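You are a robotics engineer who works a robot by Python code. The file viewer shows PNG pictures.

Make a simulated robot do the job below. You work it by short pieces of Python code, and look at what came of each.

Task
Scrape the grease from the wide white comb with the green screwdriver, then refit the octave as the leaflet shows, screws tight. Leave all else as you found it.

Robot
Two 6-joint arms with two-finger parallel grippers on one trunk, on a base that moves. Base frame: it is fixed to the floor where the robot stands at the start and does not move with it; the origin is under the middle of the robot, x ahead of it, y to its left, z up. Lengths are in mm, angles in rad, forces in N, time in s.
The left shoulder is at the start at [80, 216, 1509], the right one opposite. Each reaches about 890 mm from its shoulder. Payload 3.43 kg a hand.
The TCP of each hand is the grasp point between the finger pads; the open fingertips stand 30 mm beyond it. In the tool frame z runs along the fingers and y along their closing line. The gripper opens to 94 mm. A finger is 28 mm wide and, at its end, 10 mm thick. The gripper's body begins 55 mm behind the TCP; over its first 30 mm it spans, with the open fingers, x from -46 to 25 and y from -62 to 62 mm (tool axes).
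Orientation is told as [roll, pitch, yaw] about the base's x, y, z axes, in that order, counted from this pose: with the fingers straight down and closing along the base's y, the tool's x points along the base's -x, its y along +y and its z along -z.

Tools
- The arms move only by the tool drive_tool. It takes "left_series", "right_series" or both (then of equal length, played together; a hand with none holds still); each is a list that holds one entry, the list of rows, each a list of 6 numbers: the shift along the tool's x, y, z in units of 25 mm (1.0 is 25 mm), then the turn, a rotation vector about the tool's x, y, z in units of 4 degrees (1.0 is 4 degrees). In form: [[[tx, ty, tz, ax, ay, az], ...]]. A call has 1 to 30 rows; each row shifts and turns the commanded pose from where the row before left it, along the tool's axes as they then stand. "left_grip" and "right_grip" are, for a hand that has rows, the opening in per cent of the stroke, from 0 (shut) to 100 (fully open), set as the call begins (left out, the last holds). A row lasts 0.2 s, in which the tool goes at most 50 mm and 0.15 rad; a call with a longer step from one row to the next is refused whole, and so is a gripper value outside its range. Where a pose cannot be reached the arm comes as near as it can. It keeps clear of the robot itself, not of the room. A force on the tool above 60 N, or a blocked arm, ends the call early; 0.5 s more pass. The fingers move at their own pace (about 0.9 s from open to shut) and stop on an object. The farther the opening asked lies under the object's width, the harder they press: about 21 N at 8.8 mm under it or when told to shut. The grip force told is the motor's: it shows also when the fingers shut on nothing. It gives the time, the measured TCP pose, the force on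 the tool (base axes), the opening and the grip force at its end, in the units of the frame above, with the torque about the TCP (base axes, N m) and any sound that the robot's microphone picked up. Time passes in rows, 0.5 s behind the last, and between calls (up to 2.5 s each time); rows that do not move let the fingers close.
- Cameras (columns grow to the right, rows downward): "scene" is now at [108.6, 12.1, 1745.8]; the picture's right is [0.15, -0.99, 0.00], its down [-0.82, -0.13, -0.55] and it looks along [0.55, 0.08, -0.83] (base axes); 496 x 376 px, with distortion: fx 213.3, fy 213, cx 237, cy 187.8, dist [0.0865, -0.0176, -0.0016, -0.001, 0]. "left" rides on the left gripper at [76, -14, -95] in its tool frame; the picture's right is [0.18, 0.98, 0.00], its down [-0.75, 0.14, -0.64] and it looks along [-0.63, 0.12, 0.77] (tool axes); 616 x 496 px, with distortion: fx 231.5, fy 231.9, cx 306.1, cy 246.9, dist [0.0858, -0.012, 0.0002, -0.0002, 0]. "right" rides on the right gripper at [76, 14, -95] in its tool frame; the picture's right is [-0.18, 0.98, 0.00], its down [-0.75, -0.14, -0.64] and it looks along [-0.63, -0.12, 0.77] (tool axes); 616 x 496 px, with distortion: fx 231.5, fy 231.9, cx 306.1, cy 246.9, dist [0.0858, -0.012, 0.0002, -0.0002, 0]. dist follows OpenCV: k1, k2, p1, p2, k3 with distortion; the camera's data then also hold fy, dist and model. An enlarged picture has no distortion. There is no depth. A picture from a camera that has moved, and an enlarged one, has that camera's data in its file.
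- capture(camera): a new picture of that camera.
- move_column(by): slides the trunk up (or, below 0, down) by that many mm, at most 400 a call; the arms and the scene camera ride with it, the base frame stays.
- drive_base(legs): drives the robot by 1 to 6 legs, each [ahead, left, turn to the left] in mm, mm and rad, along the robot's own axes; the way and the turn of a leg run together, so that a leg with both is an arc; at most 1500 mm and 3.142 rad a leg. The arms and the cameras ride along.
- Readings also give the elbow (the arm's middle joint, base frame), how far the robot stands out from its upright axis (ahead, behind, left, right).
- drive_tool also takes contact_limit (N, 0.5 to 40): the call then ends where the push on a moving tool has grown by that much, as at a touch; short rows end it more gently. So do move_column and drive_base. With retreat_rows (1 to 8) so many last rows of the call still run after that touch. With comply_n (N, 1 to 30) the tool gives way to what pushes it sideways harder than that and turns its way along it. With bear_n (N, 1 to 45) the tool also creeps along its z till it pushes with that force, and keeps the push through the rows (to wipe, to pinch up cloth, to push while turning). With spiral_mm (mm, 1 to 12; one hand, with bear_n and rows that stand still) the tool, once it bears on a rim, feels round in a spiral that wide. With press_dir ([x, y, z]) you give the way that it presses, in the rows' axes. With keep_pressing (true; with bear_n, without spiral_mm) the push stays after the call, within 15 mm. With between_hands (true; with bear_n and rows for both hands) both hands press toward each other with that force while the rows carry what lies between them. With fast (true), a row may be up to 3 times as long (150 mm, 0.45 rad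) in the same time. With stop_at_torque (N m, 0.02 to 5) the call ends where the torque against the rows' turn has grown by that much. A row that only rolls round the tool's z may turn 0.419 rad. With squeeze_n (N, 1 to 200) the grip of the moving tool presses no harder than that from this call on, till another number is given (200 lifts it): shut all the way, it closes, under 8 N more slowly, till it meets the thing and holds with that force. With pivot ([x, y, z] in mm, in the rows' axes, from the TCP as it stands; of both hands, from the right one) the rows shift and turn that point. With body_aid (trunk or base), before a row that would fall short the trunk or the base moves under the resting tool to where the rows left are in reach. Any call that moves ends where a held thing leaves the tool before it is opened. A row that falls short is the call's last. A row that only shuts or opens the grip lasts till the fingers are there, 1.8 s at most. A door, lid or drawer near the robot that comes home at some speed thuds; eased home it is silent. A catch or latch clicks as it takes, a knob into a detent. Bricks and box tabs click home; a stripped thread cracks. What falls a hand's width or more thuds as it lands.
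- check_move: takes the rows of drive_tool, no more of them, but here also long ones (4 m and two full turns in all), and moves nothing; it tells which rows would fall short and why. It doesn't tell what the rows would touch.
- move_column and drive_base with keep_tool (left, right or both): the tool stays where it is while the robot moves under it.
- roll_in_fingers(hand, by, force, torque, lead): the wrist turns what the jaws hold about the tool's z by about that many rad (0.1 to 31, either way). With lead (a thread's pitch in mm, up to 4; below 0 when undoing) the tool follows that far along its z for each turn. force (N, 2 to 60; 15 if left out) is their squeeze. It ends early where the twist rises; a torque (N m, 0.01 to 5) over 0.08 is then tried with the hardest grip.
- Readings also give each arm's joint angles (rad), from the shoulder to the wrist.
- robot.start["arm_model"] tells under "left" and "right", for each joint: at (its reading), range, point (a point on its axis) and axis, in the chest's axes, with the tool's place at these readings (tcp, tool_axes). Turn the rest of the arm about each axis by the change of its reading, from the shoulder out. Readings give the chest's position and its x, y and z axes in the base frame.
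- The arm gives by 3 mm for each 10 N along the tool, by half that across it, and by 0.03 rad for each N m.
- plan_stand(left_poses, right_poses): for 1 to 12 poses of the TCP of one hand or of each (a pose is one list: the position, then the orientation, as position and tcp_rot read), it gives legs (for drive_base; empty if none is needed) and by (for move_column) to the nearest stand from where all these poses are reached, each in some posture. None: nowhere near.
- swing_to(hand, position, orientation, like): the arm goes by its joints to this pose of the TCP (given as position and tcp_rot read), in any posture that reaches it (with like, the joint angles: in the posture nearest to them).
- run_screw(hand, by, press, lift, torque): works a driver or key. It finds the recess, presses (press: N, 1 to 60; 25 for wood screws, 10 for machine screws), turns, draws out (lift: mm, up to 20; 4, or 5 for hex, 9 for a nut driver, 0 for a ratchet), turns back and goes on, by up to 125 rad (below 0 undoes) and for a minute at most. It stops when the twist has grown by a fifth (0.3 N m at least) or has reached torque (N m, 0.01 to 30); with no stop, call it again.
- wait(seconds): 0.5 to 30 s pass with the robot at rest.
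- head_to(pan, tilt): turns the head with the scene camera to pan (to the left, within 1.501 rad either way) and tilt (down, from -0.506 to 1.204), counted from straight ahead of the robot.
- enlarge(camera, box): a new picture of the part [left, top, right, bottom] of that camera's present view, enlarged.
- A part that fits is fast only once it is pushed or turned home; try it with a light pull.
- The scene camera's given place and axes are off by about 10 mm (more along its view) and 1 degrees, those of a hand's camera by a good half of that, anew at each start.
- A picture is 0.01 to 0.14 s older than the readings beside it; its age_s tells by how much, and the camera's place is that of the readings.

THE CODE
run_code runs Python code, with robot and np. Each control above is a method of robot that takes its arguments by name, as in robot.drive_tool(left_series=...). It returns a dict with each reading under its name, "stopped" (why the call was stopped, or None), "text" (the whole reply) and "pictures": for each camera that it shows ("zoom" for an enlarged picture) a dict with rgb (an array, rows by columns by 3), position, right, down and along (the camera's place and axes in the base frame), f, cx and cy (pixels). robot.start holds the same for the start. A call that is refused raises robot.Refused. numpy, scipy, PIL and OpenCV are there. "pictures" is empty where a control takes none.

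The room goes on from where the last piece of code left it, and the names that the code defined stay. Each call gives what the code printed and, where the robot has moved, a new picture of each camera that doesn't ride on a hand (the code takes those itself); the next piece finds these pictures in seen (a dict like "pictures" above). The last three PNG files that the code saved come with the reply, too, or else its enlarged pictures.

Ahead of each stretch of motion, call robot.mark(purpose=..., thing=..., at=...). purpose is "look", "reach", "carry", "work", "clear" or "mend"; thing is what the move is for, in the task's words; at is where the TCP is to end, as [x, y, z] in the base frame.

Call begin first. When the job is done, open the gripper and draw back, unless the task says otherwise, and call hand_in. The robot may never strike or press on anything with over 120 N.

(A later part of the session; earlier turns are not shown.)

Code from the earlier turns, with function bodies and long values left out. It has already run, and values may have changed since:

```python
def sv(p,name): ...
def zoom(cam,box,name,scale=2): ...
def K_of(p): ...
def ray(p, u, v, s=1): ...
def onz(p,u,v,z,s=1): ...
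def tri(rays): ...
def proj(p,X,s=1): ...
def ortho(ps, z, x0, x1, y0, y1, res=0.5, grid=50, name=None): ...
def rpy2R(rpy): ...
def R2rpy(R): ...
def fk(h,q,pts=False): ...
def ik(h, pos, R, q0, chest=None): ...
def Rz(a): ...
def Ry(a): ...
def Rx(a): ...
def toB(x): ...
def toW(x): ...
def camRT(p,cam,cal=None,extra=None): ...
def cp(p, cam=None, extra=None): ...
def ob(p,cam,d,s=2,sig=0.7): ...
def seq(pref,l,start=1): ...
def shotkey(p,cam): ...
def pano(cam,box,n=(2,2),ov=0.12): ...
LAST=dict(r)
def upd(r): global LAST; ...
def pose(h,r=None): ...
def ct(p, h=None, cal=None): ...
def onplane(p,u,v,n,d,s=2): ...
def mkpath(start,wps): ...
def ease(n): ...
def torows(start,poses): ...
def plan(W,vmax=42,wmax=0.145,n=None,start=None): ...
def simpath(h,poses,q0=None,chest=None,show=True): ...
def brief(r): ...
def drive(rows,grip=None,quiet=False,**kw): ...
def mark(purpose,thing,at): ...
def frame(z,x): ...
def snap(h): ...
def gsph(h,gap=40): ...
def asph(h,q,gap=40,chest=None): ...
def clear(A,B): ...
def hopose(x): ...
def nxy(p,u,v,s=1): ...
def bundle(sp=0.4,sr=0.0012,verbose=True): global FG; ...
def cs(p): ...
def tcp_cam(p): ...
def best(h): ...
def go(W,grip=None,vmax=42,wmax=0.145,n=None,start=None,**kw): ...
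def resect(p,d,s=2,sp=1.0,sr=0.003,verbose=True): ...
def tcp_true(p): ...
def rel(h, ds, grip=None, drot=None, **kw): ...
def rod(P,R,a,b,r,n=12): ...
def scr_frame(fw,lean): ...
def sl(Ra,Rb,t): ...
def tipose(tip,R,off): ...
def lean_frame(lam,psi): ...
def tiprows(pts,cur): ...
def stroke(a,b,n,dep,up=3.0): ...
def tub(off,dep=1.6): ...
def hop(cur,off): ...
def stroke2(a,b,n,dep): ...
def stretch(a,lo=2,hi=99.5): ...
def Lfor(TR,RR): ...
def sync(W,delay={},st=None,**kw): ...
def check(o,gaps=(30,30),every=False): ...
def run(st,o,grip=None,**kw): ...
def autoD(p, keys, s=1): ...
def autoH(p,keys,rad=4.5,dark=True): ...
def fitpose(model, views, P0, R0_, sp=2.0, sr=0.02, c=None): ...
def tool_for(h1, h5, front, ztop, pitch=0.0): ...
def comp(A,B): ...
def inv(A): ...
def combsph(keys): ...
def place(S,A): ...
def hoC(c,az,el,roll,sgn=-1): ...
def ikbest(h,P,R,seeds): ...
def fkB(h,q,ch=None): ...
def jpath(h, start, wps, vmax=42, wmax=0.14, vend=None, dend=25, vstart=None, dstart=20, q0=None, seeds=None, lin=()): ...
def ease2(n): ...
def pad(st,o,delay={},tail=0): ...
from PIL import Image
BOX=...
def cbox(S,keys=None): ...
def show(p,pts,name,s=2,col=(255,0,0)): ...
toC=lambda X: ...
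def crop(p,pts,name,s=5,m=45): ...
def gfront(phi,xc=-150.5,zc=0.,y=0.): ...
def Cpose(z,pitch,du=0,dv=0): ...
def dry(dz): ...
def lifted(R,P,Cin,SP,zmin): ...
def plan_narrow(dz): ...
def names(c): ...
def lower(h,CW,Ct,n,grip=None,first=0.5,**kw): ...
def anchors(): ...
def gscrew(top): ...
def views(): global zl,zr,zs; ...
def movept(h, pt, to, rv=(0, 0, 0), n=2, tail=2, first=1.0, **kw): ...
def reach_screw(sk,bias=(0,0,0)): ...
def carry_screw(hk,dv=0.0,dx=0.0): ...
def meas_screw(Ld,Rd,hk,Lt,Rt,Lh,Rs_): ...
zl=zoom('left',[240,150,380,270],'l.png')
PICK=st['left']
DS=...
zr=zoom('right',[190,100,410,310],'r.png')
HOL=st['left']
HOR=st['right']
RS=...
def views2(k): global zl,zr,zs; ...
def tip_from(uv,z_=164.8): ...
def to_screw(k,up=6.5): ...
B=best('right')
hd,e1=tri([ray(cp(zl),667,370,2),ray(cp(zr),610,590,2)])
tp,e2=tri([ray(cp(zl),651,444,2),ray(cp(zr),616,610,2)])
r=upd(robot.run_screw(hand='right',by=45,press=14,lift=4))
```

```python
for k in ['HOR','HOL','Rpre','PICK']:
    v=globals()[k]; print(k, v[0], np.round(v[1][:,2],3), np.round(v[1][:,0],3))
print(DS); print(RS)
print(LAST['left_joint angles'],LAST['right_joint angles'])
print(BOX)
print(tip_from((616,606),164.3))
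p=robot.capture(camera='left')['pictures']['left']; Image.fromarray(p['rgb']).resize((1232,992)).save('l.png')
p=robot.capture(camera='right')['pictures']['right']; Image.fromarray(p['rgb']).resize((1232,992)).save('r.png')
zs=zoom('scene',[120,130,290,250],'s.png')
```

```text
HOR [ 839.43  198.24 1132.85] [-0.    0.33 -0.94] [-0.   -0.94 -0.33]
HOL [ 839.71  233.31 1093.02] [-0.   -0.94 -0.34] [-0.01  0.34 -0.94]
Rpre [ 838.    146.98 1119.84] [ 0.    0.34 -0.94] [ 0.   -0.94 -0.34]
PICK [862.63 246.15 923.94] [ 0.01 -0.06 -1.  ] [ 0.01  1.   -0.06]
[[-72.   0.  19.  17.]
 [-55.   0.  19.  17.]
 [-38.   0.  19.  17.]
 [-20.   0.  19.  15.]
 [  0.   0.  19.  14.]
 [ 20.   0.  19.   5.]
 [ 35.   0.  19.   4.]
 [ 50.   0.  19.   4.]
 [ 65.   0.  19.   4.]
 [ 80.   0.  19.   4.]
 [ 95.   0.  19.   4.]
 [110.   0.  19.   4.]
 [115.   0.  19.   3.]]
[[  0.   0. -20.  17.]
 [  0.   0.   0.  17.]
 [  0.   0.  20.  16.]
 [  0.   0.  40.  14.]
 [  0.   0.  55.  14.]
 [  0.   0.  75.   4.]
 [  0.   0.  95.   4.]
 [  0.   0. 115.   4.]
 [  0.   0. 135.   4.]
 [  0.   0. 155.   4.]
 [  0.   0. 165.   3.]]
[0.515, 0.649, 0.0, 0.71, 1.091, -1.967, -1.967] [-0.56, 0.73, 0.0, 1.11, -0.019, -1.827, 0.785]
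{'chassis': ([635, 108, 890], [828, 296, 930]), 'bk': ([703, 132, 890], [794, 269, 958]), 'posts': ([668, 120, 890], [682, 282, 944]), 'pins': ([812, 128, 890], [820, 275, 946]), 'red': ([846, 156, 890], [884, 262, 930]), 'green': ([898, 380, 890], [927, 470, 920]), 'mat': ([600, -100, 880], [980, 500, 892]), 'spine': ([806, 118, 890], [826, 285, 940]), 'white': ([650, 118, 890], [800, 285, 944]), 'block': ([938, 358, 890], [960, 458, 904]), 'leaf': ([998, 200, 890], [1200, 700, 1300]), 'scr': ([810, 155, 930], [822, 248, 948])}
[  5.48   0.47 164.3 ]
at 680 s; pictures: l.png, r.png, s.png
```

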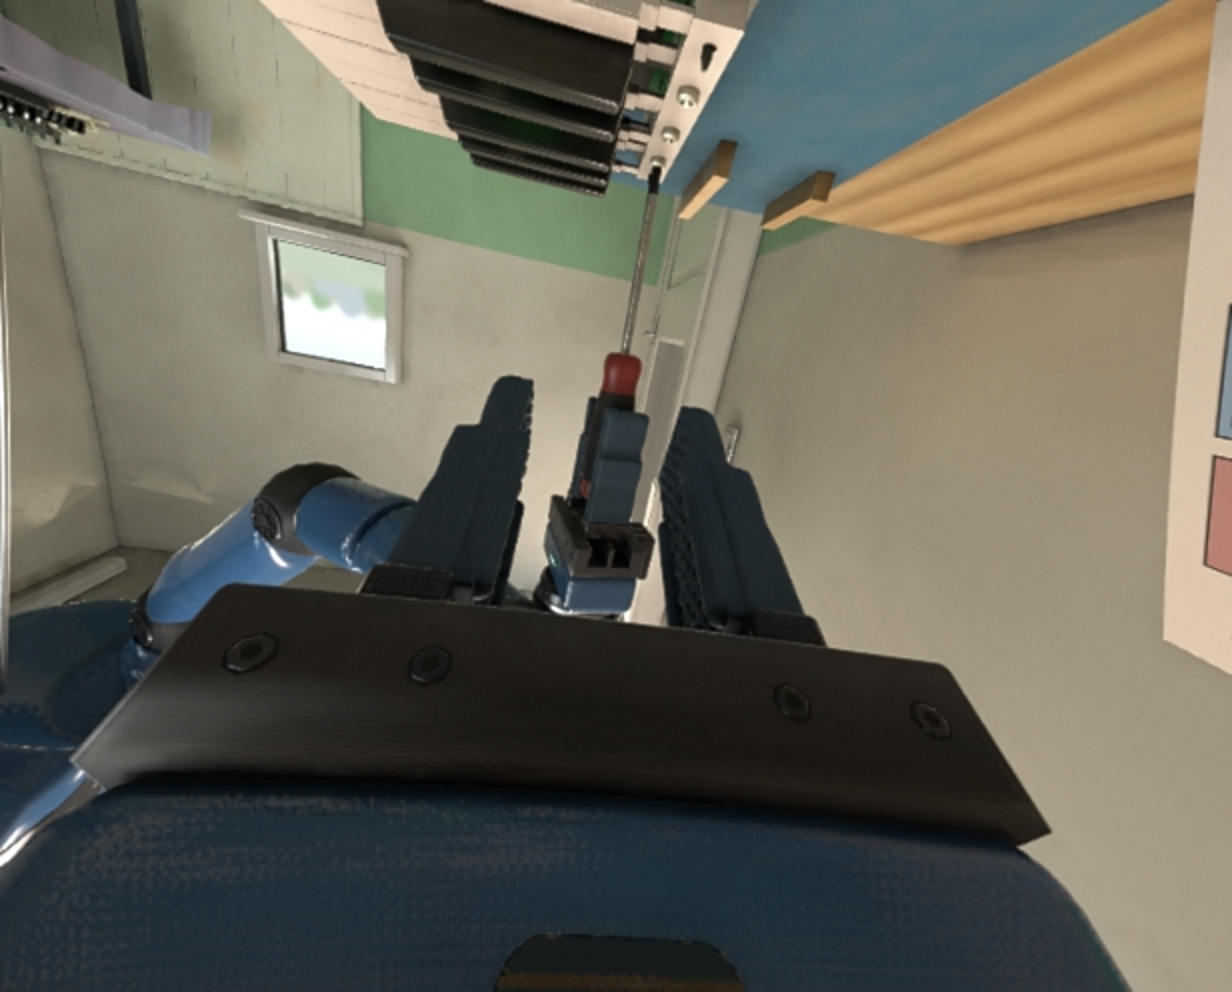

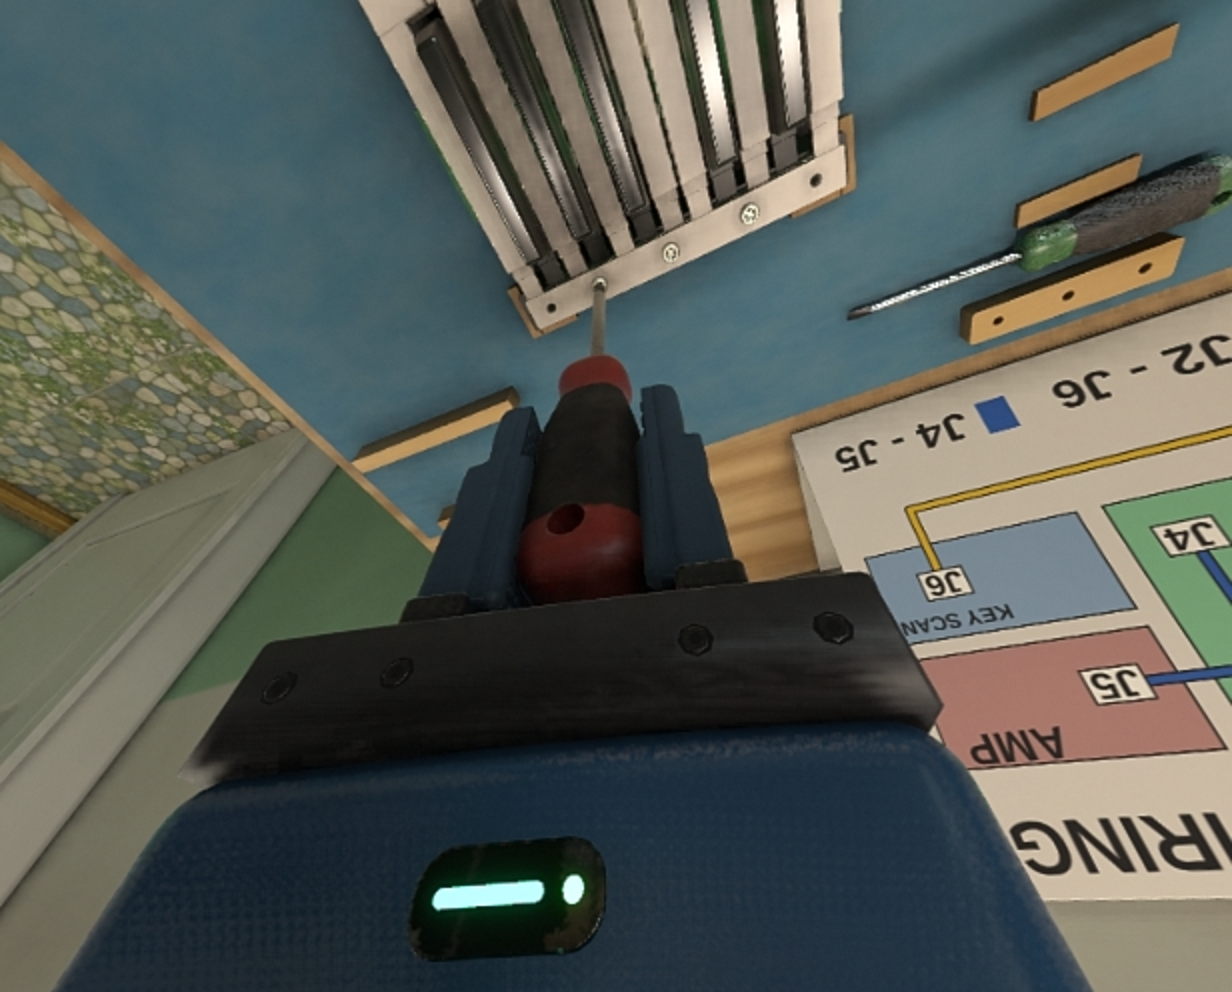

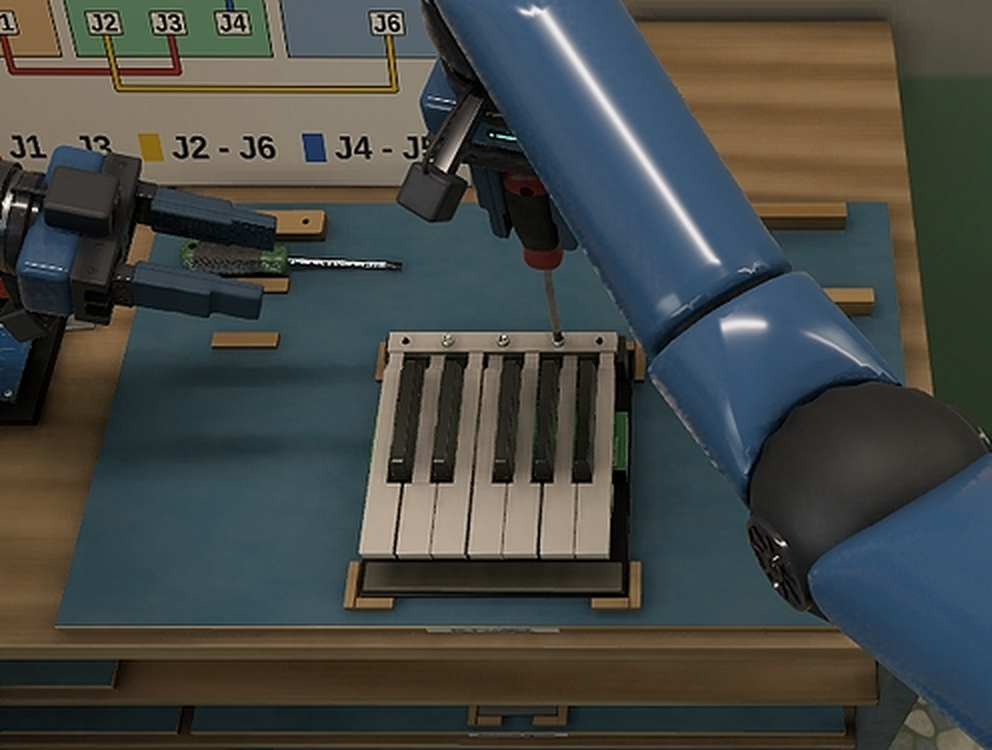

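```python
TIP=np.array([5.5,0.4,164.3]); ax=TIP/np.linalg.norm(TIP)
GinR=(TIP-116*ax, frame(np.array([1,0,0.])-ax*ax[0],ax)); LinR=comp(GinR,(np.array([0,0,-19.]),np.eye(3)))
print(LinR, comp(inv(HOR),HOL))
sR=best('right'); sL=best('left')
HOL2=comp(HOR,LinR); Lpre=comp(HOL2,(np.array([0,0,-42.]),np.eye(3)))
oR=jpath('right',sR,[(sR[0]+[0,0,14],sR[1]),(sR[0]*0.6+HOR[0]*0.4+[0,0,12],sl(sR[1],HOR[1],0.35)),HOR],vmax=30,vstart=7,dstart=10,lin=(0,))
oL=jpath('left',sL,[(Lpre[0]-22*Lpre[1][:,2],Lpre[1]),Lpre],vmax=18,lin=(1,))
st={'left':sL,'right':sR}
o=pad(st,{'left':oL,'right':oR},delay={'left':max(0,len(oR)-len(oL)+1)},tail=1)
QL,QR=check(o,(42,33))
print([np.round(A[0]+A[1]@TIP).tolist() for A in o['right']])
print([cbox(place(RS,A),['bk','spine','scr','pins','white']) for A in o['right']])
print([round(clear(place(RS,A),asph('left',q,42))) for A,q in zip(o['right'],QL)])
print([cbox(asph('left',q,42)) for q in QL]); print([cbox(asph('right',q,33)) for q in QR])
```

```text
(array([-17.37,   0.12,  49.  ]), array([[ 0.03,  0.  ,  1.  ],
       [ 0.  , -1.  , -0.  ],
       [ 1.  ,  0.  , -0.03]])) (array([-19.83,  -0.28,  49.23]), array([[-0.01,  0.  ,  1.  ],
       [ 0.  , -1.  ,  0.  ],
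       [ 1.  ,  0.  ,  0.01]]))
left rows 18 worst 0.0 max dq 0.04 end [ 0.34  0.61  0.    0.87  1.22 -1.86 -1.76] | min [ 0.34  0.61  0.    0.72  1.09 -1.97 -1.96] max [ 0.52  0.65  0.    0.87  1.22 -1.86 -1.76]
right rows 18 worst 0.0 max dq 0.14 end [-0.49  0.75  0.    1.12  0.3  -1.7  -1.01] | min [-0.56  0.71  0.    1.12 -0.02 -1.86 -1.01] max [-0.49  0.75  0.    1.22  0.3  -1.7   0.79]
clear [138, 141, 140, 138, 134, 130, 127, 121, 112, 101, 88, 73, 57, 42, 31, 24, 20, 20]
[[817.0, 161.0, 945.0], [820.0, 163.0, 959.0], [828.0, 172.0, 965.0], [832.0, 178.0, 966.0], [834.0, 183.0, 965.0], [836.0, 188.0, 965.0], [837.0, 194.0, 965.0], [839.0, 200.0, 966.0], [840.0, 206.0, 967.0], [841.0, 212.0, 969.0], [842.0, 219.0, 970.0], [842.0, 225.0, 971.0], [842.0, 232.0, 973.0], [841.0, 238.0, 974.0], [840.0, 244.0, 975.0], [839.0, 248.0, 976.0], [839.0, 248.0, 976.0], [839.0, 248.0, 976.0]]
[(-3, 'scr'), (8, 'scr'), (18, 'scr'), (20, 'scr'), (22, 'scr'), (22, 'scr'), (24, 'scr'), (25, 'scr'), (27, 'scr'), (28, 'scr'), (29, 'scr'), (30, 'scr'), (31, 'scr'), (31, 'scr'), (31, 'scr'), (31, 'scr'), (31, 'scr'), (31, 'scr')]
[155, 155, 149, 146, 142, 138, 134, 127, 117, 105, 89, 75, 62, 49, 35, 27, 23, 23]
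[(111, 'mat'), (111, 'mat'), (111, 'mat'), (111, 'mat'), (111, 'mat'), (111, 'mat'), (111, 'mat'), (112, 'mat'), (116, 'mat'), (118, 'bk'), (115, 'leaf'), (108, 'leaf'), (101, 'leaf'), (94, 'leaf'), (94, 'leaf'), (94, 'leaf'), (94, 'leaf'), (94, 'leaf')]
[(121, 'bk'), (123, 'leaf'), (126, 'leaf'), (132, 'leaf'), (134, 'leaf'), (132, 'leaf'), (126, 'leaf'), (119, 'leaf'), (112, 'leaf'), (106, 'leaf'), (102, 'leaf'), (98, 'leaf'), (95, 'leaf'), (94, 'leaf'), (93, 'leaf'), (94, 'leaf'), (94, 'leaf'), (94, 'leaf')]
at 680 s; pictures: none, as the robot has not moved
```

```python
o['right']=[(sR[0]+[0,0,5],sR[1]),(sR[0]+[0,0,12],sR[1])]+o['right'][1:]; o['left']=[o['left'][0]]+o['left']
mark('carry','red screwdriver',HOR[0]); r=run(st,o)
pl=robot.capture(camera='left')['pictures']['left']; pl['cam']='left'; Image.fromarray(pl['rgb']).resize((1232,992)).save('l.png')
zr=zoom('right',[230,80,400,260],'r.png'); zr['cam']='right'
zs=zoom('scene',[165,140,225,185],'s.png'); zs['cam']='scene'
bL=best('left'); bR=best('right'); G=comp(inv(bL),comp(bR,GinR)); print('grasp pt in L',G[0],'axis',G[1][:,0])
```

```text
t=684.0 stopped=None
 L P=[ 837.4  272.  1103.1] z=[0.003, -0.953, -0.303] x=[-0.005, 0.303, -0.953] gap=42.0 gf=0.1 F=[ 0.1 -0.1  0.8] M=[-0.03 -0.02 -0.05]
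 R P=[ 839.8  200.2 1133.3] z=[0.002, 0.339, -0.941] x=[0.01, -0.941, -0.339] gap=33.0 gf=21.5 F=[-0.4 -0.2 -1.2] M=[-0.02  0.01  0.01]
 left joints allow a turn about the tool's z of: [1.222, -4.712] / right joints allow a turn about the tool's z of: [4.014, -1.92]
  at left [ 837.98  271.92 1104.16] err [-1.36  0.95 -0.89] [0.002, 0.003, 0.002]
  at right [ 840.58  199.81 1133.42] err [1.15 1.58 0.57] [0.005, -0.006, 0.008]
grasp pt in L [-1.35  2.6  59.7 ] axis [ 1.    0.01 -0.  ]
at 684 s; pictures: scene, l.png, r.png, s.png
```

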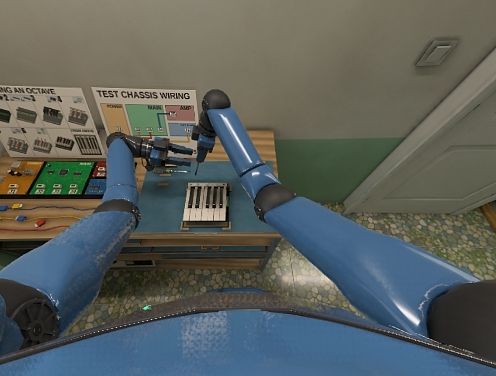

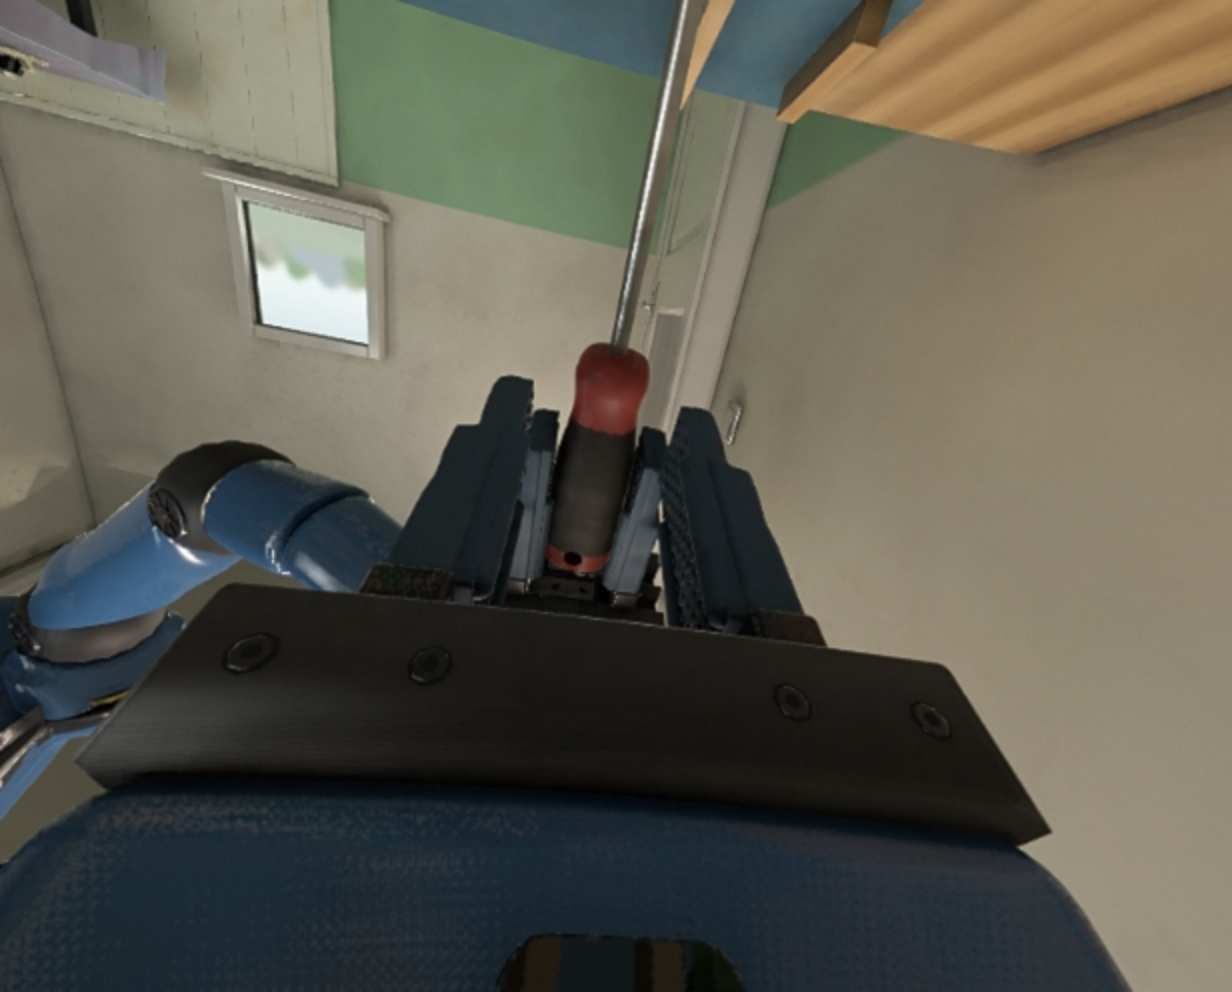

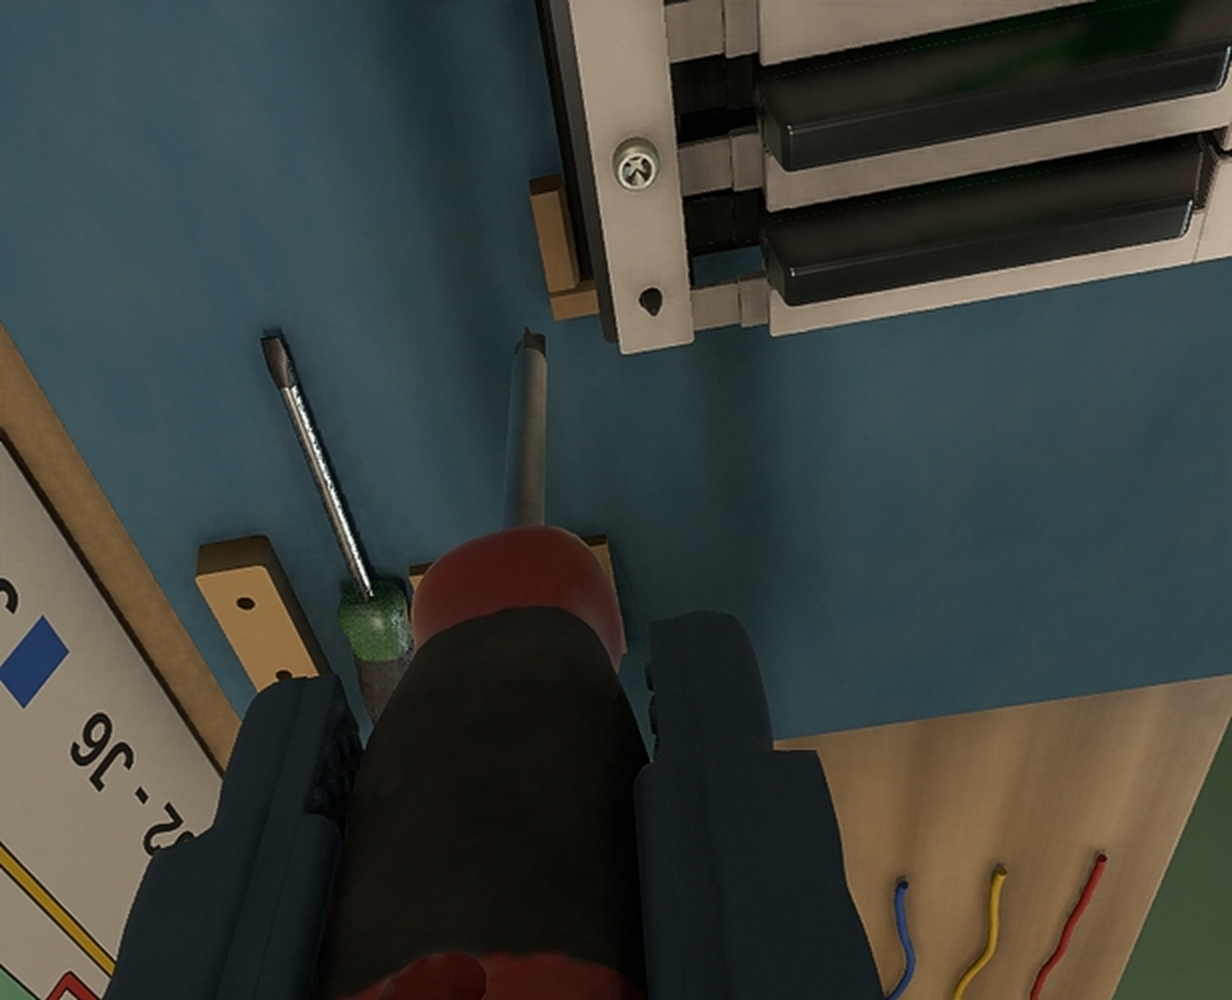

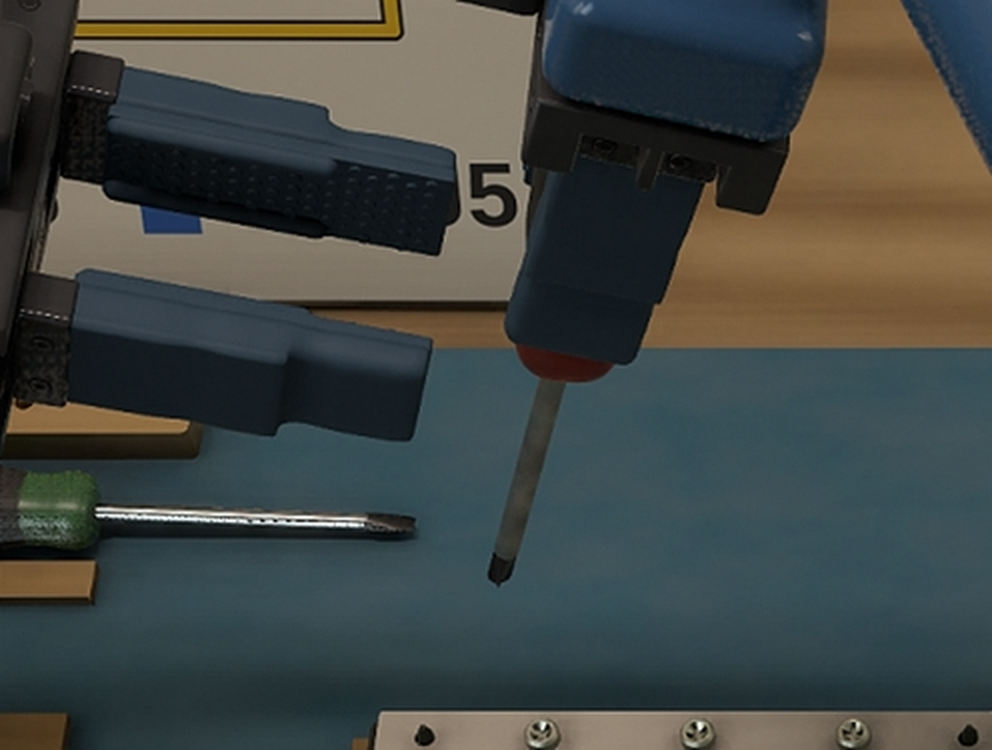

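```python
for nm,uv in [('shaft root',(620,350)),('neck',(605,425)),('shaft far',(675,60)),('butt',(578,558))]:
    o_,w_=ray(ct(pl),*uv,2); print(nm,o_+w_*(59.7-o_[2])/w_[2])
for nm,uv in [('Rf tip a',(546,411)),('Rf tip b',(652,429))]:
    o_,w_=ray(ct(pl),*uv,2); print(nm,o_+w_*(47-o_[2])/w_[2])
X=comp(inv(bL),bR); print('R fingertips in L',[X[0]+X[1]@np.array(v) for v in [(-14,21,30),(14,21,30),(-14,-21,30)]])
```

```text
shaft root [14.89  3.31 59.7 ]
neck [-14.67   3.38  59.7 ]
shaft far [84.05  2.6  59.7 ]
butt [-89.54   3.49  59.7 ]
Rf tip a [ -5.57 -18.45  47.  ]
Rf tip b [-5.68 18.72 47.  ]
R fingertips in L [array([-20.06, -18.59,  44.94]), array([-19.04, -18.36,  72.92]), array([-20.48,  23.4 ,  44.6 ])]
at 684 s; pictures: none, as the robot has not moved
```

```python
HOL3=comp(bL,(np.array([-1.0,2.9,40.7]),np.eye(3)))
ps=[comp(bL,(np.array([-1.0*a,2.9*a,40.7*b]),np.eye(3))) for a,b in [(0.5,0.15),(1,0.42),(1,0.7),(1,0.9),(1,1),(1,1)]]
mark('reach','red screwdriver',HOL3[0]); r=run({'left':bL},{'left':ps})
pl=robot.capture(camera='left')['pictures']['left']; pl['cam']='left'; Image.fromarray(pl['rgb']).resize((1232,992)).save('l.png')
zr=zoom('right',[230,80,400,260],'r.png'); zr['cam']='right'
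zs=zoom('scene',[165,140,225,185],'s.png'); zs['cam']='scene'
bL=best('left'); bR=best('right'); G=comp(inv(bL),comp(bR,GinR)); print('grasp pt in L',G[0],'axis',G[1][:,0])
```

```text
t=685.5 stopped=None
 L P=[ 841.9  233.2 1093.3] z=[-0.0, -0.953, -0.303] x=[-0.006, 0.303, -0.953] gap=42.0 gf=0.0 F=[-0.3 -0.5  0.6] M=[-0.   -0.01  0.01]
 R P=[ 840.   199.4 1132.9] z=[0.002, 0.337, -0.941] x=[0.008, -0.941, -0.337] gap=33.0 gf=21.2 F=[ 0.3  0.1 -0.3] M=[-0.01  0.02 -0.02]
 left joints allow a turn about the tool's z of: [1.222, -4.712]
  at left [ 842.38  233.34 1092.84] err [1.46 0.51 0.07] [-0.0, -0.0, 0.0]
grasp pt in L [ 0.06 -3.14 20.32] axis [ 1.    0.01 -0.  ]
at 686 s; pictures: scene, l.png, r.png, s.png
```

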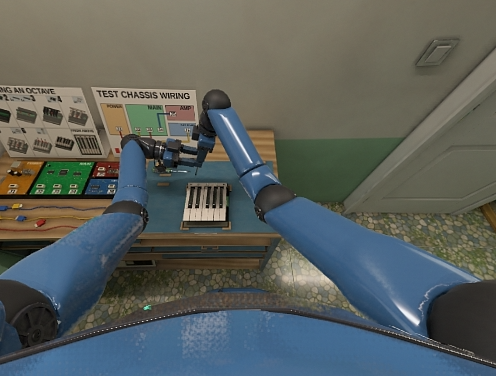

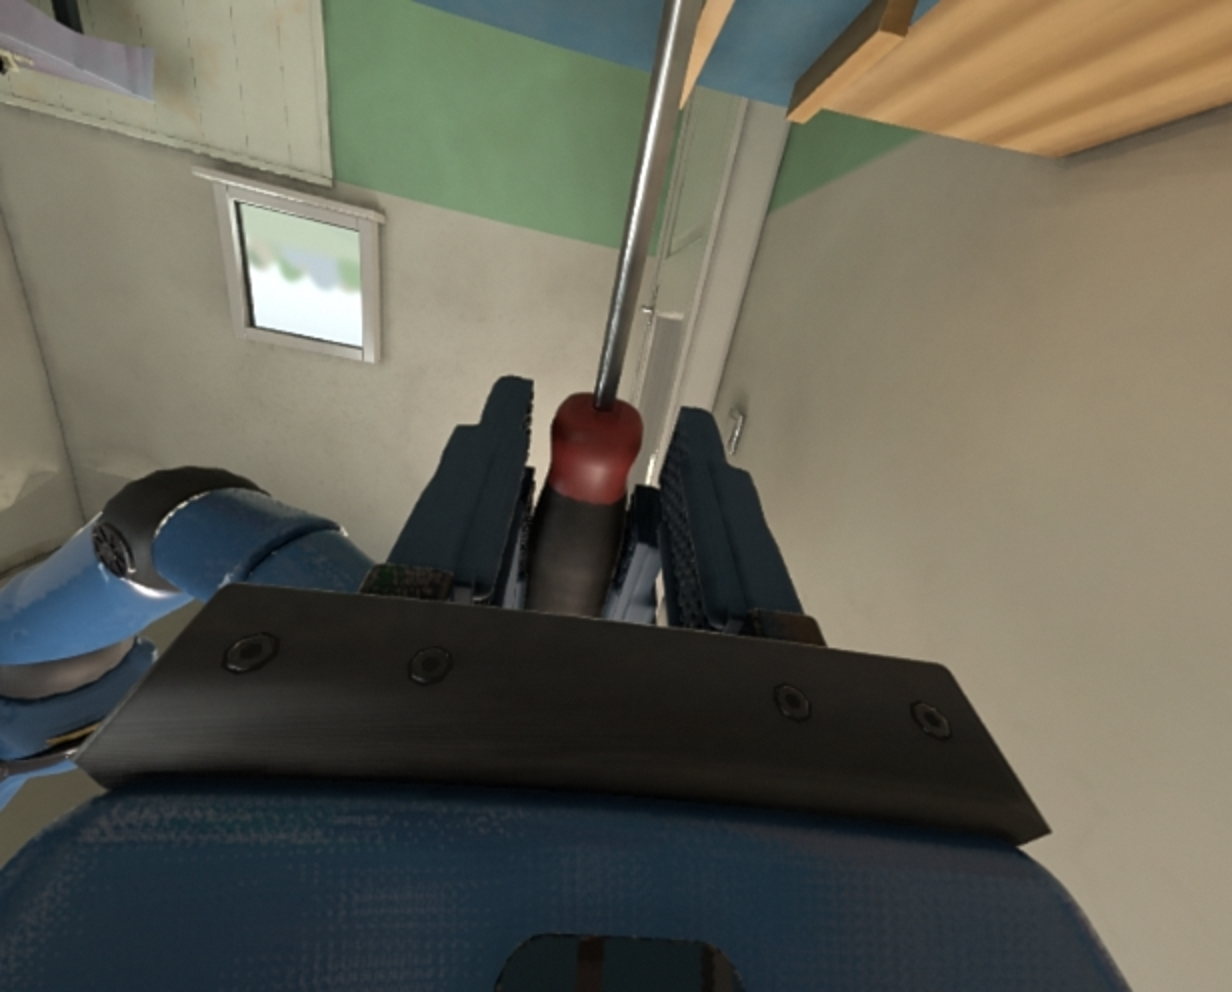

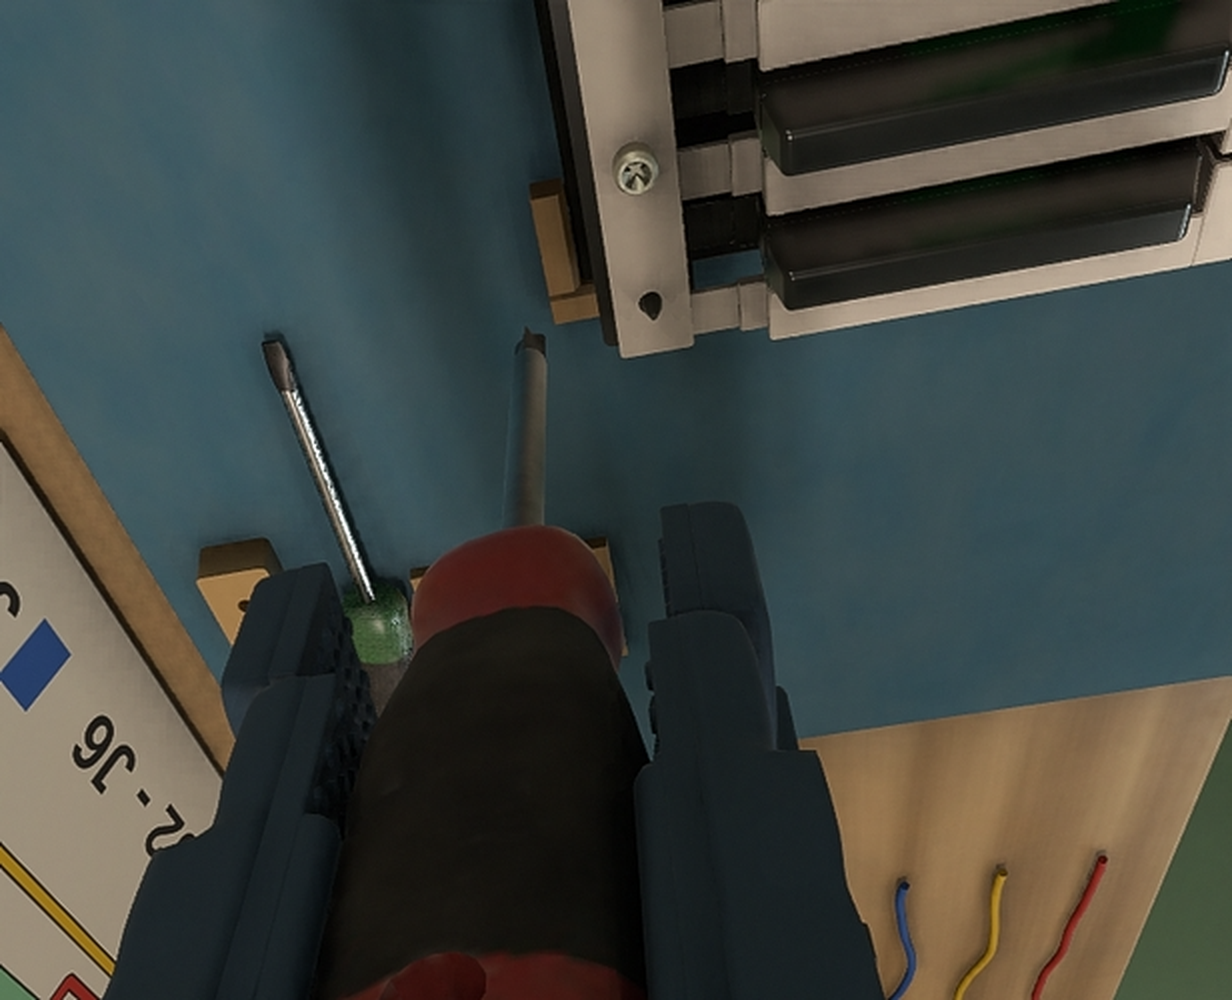

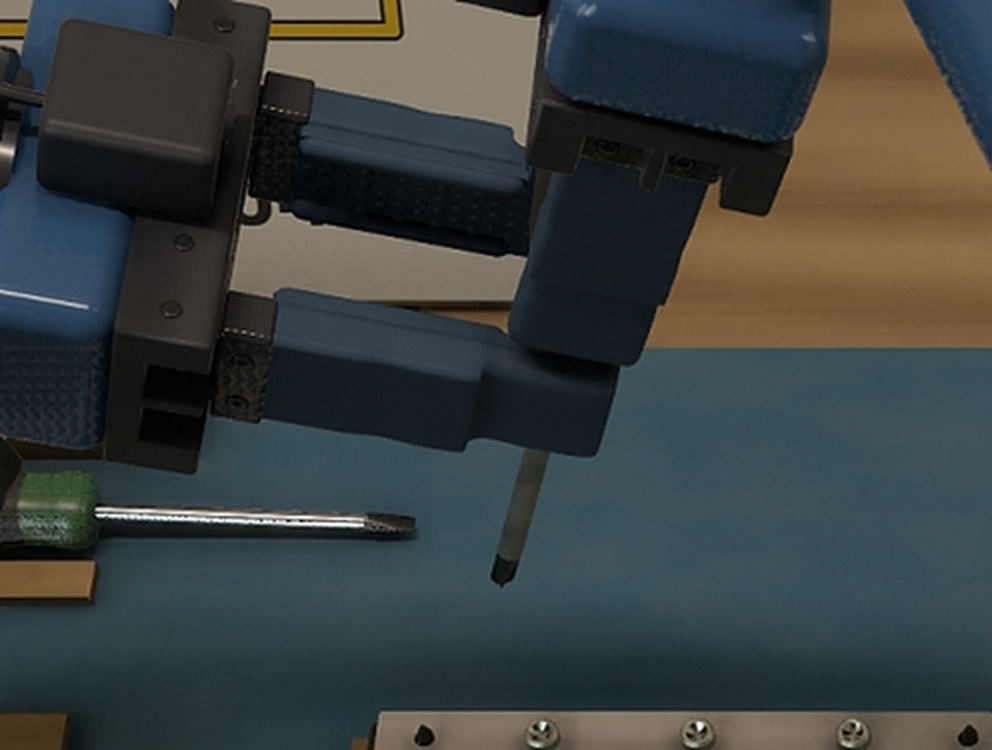

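```python
for nm,uv in [('shaft root',(604,405)),('neck',(588,495)),('shaft far',(668,60))]:
    o_,w_=ray(ct(pl),*uv,2); print(nm,o_+w_*(20-o_[2])/w_[2])
A=comp(bL,(np.array([0,-1.3,1.3]),np.eye(3)))
r=run({'left':bL},{'left':[A]*5},grip={'left':0},squeeze_n=200)
pl=robot.capture(camera='left')['pictures']['left']; pl['cam']='left'; Image.fromarray(pl['rgb']).resize((1232,992)).save('l.png')
zs=zoom('scene',[165,140,225,185],'s.png'); zs['cam']='scene'
bL=best('left'); bR=best('right'); G=comp(inv(bL),comp(bR,GinR)); print('grasp pt in L',G[0],'axis',G[1][:,0])
```

```text
shaft root [14.91 -1.55 20.  ]
neck [-17.31  -1.04  20.  ]
shaft far [81.72 -1.96 20.  ]
t=686.6 stopped=None
 L P=[ 840.4  231.6 1091.2] z=[0.004, -0.953, -0.304] x=[-0.002, 0.304, -0.953] gap=26.4 gf=21.1 F=[ 0.8 -0.3  0.2] M=[0.04 0.04 0.03]
 R P=[ 839.7  199.5 1132.8] z=[0.002, 0.339, -0.941] x=[0.008, -0.941, -0.339] gap=33.0 gf=20.9 F=[-0.4 -0.5 -1.4] M=[0.   0.   0.01]
 left joints allow a turn about the tool's z of: [1.222, -4.712]
  at left [ 839.74  231.37 1091.95] err [-1.34 -0.73 -0.5 ] [-0.0, -0.004, 0.002]
grasp pt in L [-0.12 -0.85 17.98] axis [ 1.  0. -0.]
at 687 s; pictures: scene, l.png, s.png
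```

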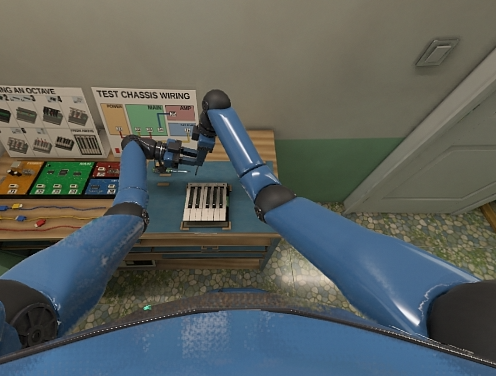

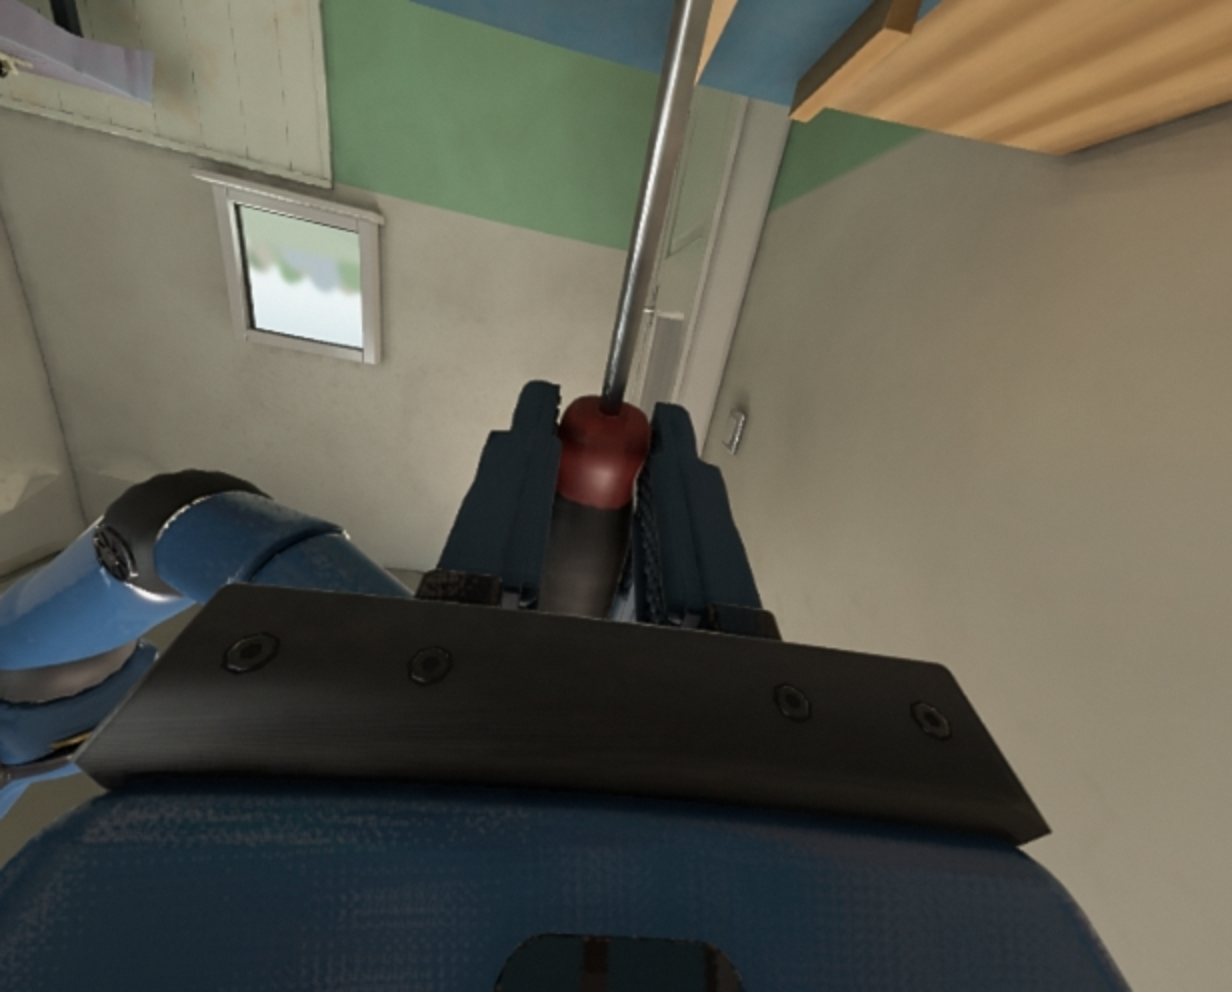

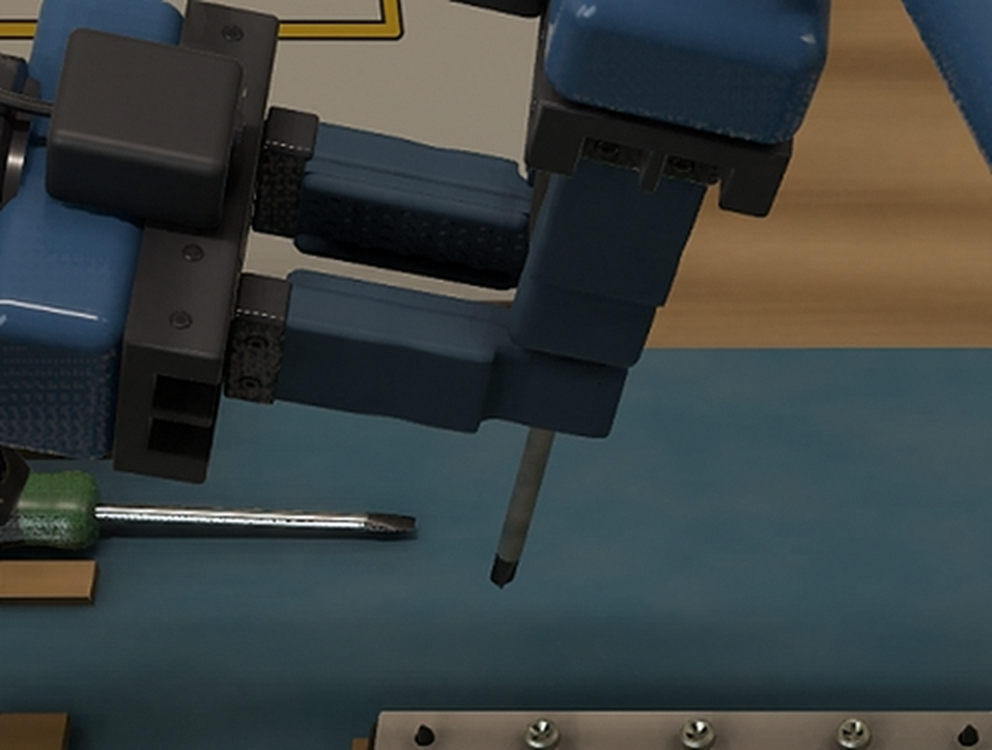

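```python
sL,sR=bL,bR; st={'left':sL,'right':sR}
REND=(np.array([770,-10,1150.]),sR[1])
oR=[sR]*3+jpath('right',sR,[(sR[0]+[0,-50,2],sR[1]),REND],vmax=36,vstart=10,dstart=20,lin=(0,))
LUP=(PICK[0]+[1.5,0,26],PICK[1])
oL=jpath('left',sL,[(np.array([858,246,1030.]),sl(sL[1],PICK[1],0.68)),(LUP[0]+[0,0,28],PICK[1]),LUP],vmax=26,wmax=0.11,vend=10,dend=15,lin=(2,))
o=pad(st,{'left':oL,'right':oR},delay={'left':8},tail=1)
QL,QR=check(o,(27,52))
print([round(clear(place(DS,A),asph('right',q,52))) for A,q in zip(o['left'],QR)])
print([cbox(place(DS,A),['bk','spine','scr','pins','white','chassis','mat','green']) for A in o['left']])
print([cbox(asph('left',q,27),[k for k in BOX if k!='red']) for q in QL]); print([cbox(asph('right',q,52)) for q in QR])
print([np.round(A[0]).tolist() for A in o['left']])
```

```text
unreachable right 2 18.4
left rows 24 worst 0.0 max dq 0.1 end [-0.05  0.6   0.    0.86  0.06 -1.45 -1.55] | min [-0.05  0.55  0.    0.86  0.05 -1.79 -1.75] max [ 0.27  0.6   0.    1.13  1.23 -1.45 -1.54]
right rows 24 worst 18.4 max dq 0.12 end [-0.15  0.36  0.    1.81  0.4  -2.01 -1.22] | min [-0.49  0.36  0.    1.12  0.3  -2.01 -1.22] max [-0.15  0.75  0.    1.81  0.4  -1.69 -1.02]
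clear [5, 5, 5, 9, 12, 24, 52, 84, 116, 150, 181, 201, 207, 214, 222, 219, 214, 208, 202, 193, 193, 195, 196, 196]
[7, 7, 7, 7, 7, 15, 39, 66, 90, 112, 135, 148, 148, 150, 154, 162, 171, 180, 190, 205, 220, 229, 233, 233]
[(31, 'scr'), (31, 'scr'), (31, 'scr'), (31, 'scr'), (31, 'scr'), (31, 'scr'), (31, 'scr'), (31, 'scr'), (32, 'scr'), (36, 'pins'), (37, 'pins'), (38, 'spine'), (41, 'spine'), (46, 'spine'), (49, 'spine'), (52, 'spine'), (52, 'spine'), (47, 'scr'), (39, 'scr'), (29, 'scr'), (22, 'spine'), (20, 'chassis'), (18, 'chassis'), (18, 'chassis')]
[(93, 'leaf'), (93, 'leaf'), (93, 'leaf'), (93, 'leaf'), (93, 'leaf'), (93, 'leaf'), (93, 'leaf'), (93, 'leaf'), (92, 'leaf'), (89, 'leaf'), (87, 'leaf'), (84, 'leaf'), (82, 'leaf'), (76, 'bk'), (66, 'scr'), (57, 'scr'), (48, 'scr'), (39, 'scr'), (30, 'scr'), (20, 'scr'), (13, 'spine'), (10, 'spine'), (7, 'spine'), (7, 'spine')]
[(94, 'leaf'), (94, 'leaf'), (94, 'leaf'), (94, 'leaf'), (95, 'leaf'), (100, 'leaf'), (114, 'leaf'), (139, 'leaf'), (160, 'bk'), (172, 'bk'), (187, 'bk'), (196, 'bk'), (196, 'bk'), (196, 'bk'), (196, 'bk'), (196, 'bk'), (196, 'bk'), (196, 'bk'), (196, 'bk'), (196, 'bk'), (196, 'bk'), (196, 'bk'), (196, 'bk'), (196, 'bk')]
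[[840.0, 231.0, 1092.0], [840.0, 231.0, 1092.0], [840.0, 231.0, 1092.0], [840.0, 231.0, 1092.0], [840.0, 231.0, 1092.0], [840.0, 231.0, 1092.0], [840.0, 231.0, 1092.0], [840.0, 231.0, 1092.0], [841.0, 232.0, 1090.0], [843.0, 233.0, 1086.0], [845.0, 234.0, 1080.0], [848.0, 236.0, 1072.0], [851.0, 237.0, 1063.0], [853.0, 239.0, 1054.0], [855.0, 242.0, 1044.0], [857.0, 245.0, 1034.0], [859.0, 247.0, 1025.0], [860.0, 248.0, 1014.0], [860.0, 247.0, 1003.0], [863.0, 246.0, 987.0], [864.0, 246.0, 967.0], [864.0, 246.0, 955.0], [864.0, 246.0, 950.0], [864.0, 246.0, 950.0]]
at 687 s; pictures: none, as the robot has not moved
```

```python
REND=(np.array([790,-10,1140.]),frame([0.12,0.22,-0.97],[0,-1,-0.2]))
oR=[sR]*3+jpath('right',sR,[(sR[0]+[0,-50,2],sR[1]),REND],vmax=36,vstart=10,dstart=20,lin=(0,))
LUP=(PICK[0]+[4,0,26],PICK[1])
oL=jpath('left',sL,[(np.array([860,245,1030.]),sl(sL[1],PICK[1],0.68)),(LUP[0]+[0,0,28],PICK[1]),LUP],vmax=26,wmax=0.11,vend=10,dend=15,lin=(2,))
o=pad(st,{'left':oL,'right':oR},delay={'left':7},tail=1)
QL,QR=check(o,(27,52))
print([round(clear(place(DS,A),asph('right',q,52))) for A,q in zip(o['left'],QR)])
print([cbox(asph('left',q,27),[k for k in BOX if k!='red']) for q in QL][-6:])
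print([np.round(A[0]).tolist() for A in o['right']][:16])
```

```text
left rows 23 worst 0.0 max dq 0.1 end [-0.05  0.61  0.    0.84  0.06 -1.44 -1.55] | min [-0.05  0.56  0.    0.84  0.05 -1.79 -1.75] max [ 0.27  0.61  0.    1.11  1.23 -1.44 -1.54]
right rows 23 worst 0.0 max dq 0.11 end [-0.2   0.4   0.    1.78  0.21 -2.   -1.25] | min [-0.49  0.4   0.    1.12  0.21 -2.   -1.25] max [-0.2   0.75  0.    1.78  0.32 -1.69 -1.02]
clear [5, 5, 5, 9, 12, 24, 51, 83, 117, 153, 188, 210, 217, 226, 225, 220, 213, 207, 194, 191, 192, 192, 192]
[7, 7, 7, 7, 7, 15, 38, 62, 83, 107, 134, 150, 152, 156, 163, 172, 181, 191, 206, 221, 230, 233, 233]
[(31, 'scr'), (22, 'scr'), (16, 'spine'), (12, 'spine'), (10, 'spine'), (10, 'spine')]
[[839.0, 199.0, 1133.0], [839.0, 199.0, 1133.0], [839.0, 199.0, 1133.0], [839.0, 194.0, 1133.0], [839.0, 183.0, 1133.0], [839.0, 164.0, 1134.0], [838.0, 132.0, 1135.0], [833.0, 99.0, 1136.0], [825.0, 67.0, 1136.0], [814.0, 35.0, 1137.0], [799.0, 6.0, 1139.0], [790.0, -10.0, 1140.0], [790.0, -10.0, 1140.0], [790.0, -10.0, 1140.0], [790.0, -10.0, 1140.0], [790.0, -10.0, 1140.0]]
at 687 s; pictures: none, as the robot has not moved
```

```python
mark('carry','red screwdriver',LUP[0]); r=run(st,o,grip={'right':52})
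pl=robot.capture(camera='left')['pictures']['left']; pl['cam']='left'; Image.fromarray(pl['rgb']).resize((1232,992)).save('l.png')
pr=robot.capture(camera='right')['pictures']['right']; pr['cam']='right'
c=proj(cp(pr),np.array([866,250,925.]))[0]; print(c)
zr=zoom('right',[int(c[0]-60),int(c[1]-50),int(c[0]+60),int(c[1]+50)],'r.png'); zr['cam']='right'
zs=zoom('scene',[160,145,240,205],'s.png'); zs['cam']='scene'
```

```text
t=691.9 stopped=None
 L P=[866.9 247.3 949.3] z=[0.004, -0.051, -0.999] x=[0.02, 0.998, -0.051] gap=26.4 gf=21.4 F=[-0.4 -0.   0.6] M=[-0.   -0.01 -0.03]
 R P=[ 792.7  -11.1 1138.9] z=[0.121, 0.221, -0.968] x=[0.0, -0.975, -0.223] gap=51.5 gf=0.1 F=[ 0.1 -0.5  0.4] M=[-0.03  0.02 -0.01]
 left joints allow a turn about the tool's z of: [1.396, -4.538] / right joints allow a turn about the tool's z of: [4.189, -1.745]
  at left [867.64 246.78 950.37] err [1.02 0.64 0.42] [0.003, -0.001, -0.003]
  at right [ 792.87  -11.25 1138.93] err [ 2.87 -1.25 -1.07] [-0.0, 0.0, -0.004]
[301.67 238.64]
at 692 s; pictures: scene, l.png, r.png, s.png
```

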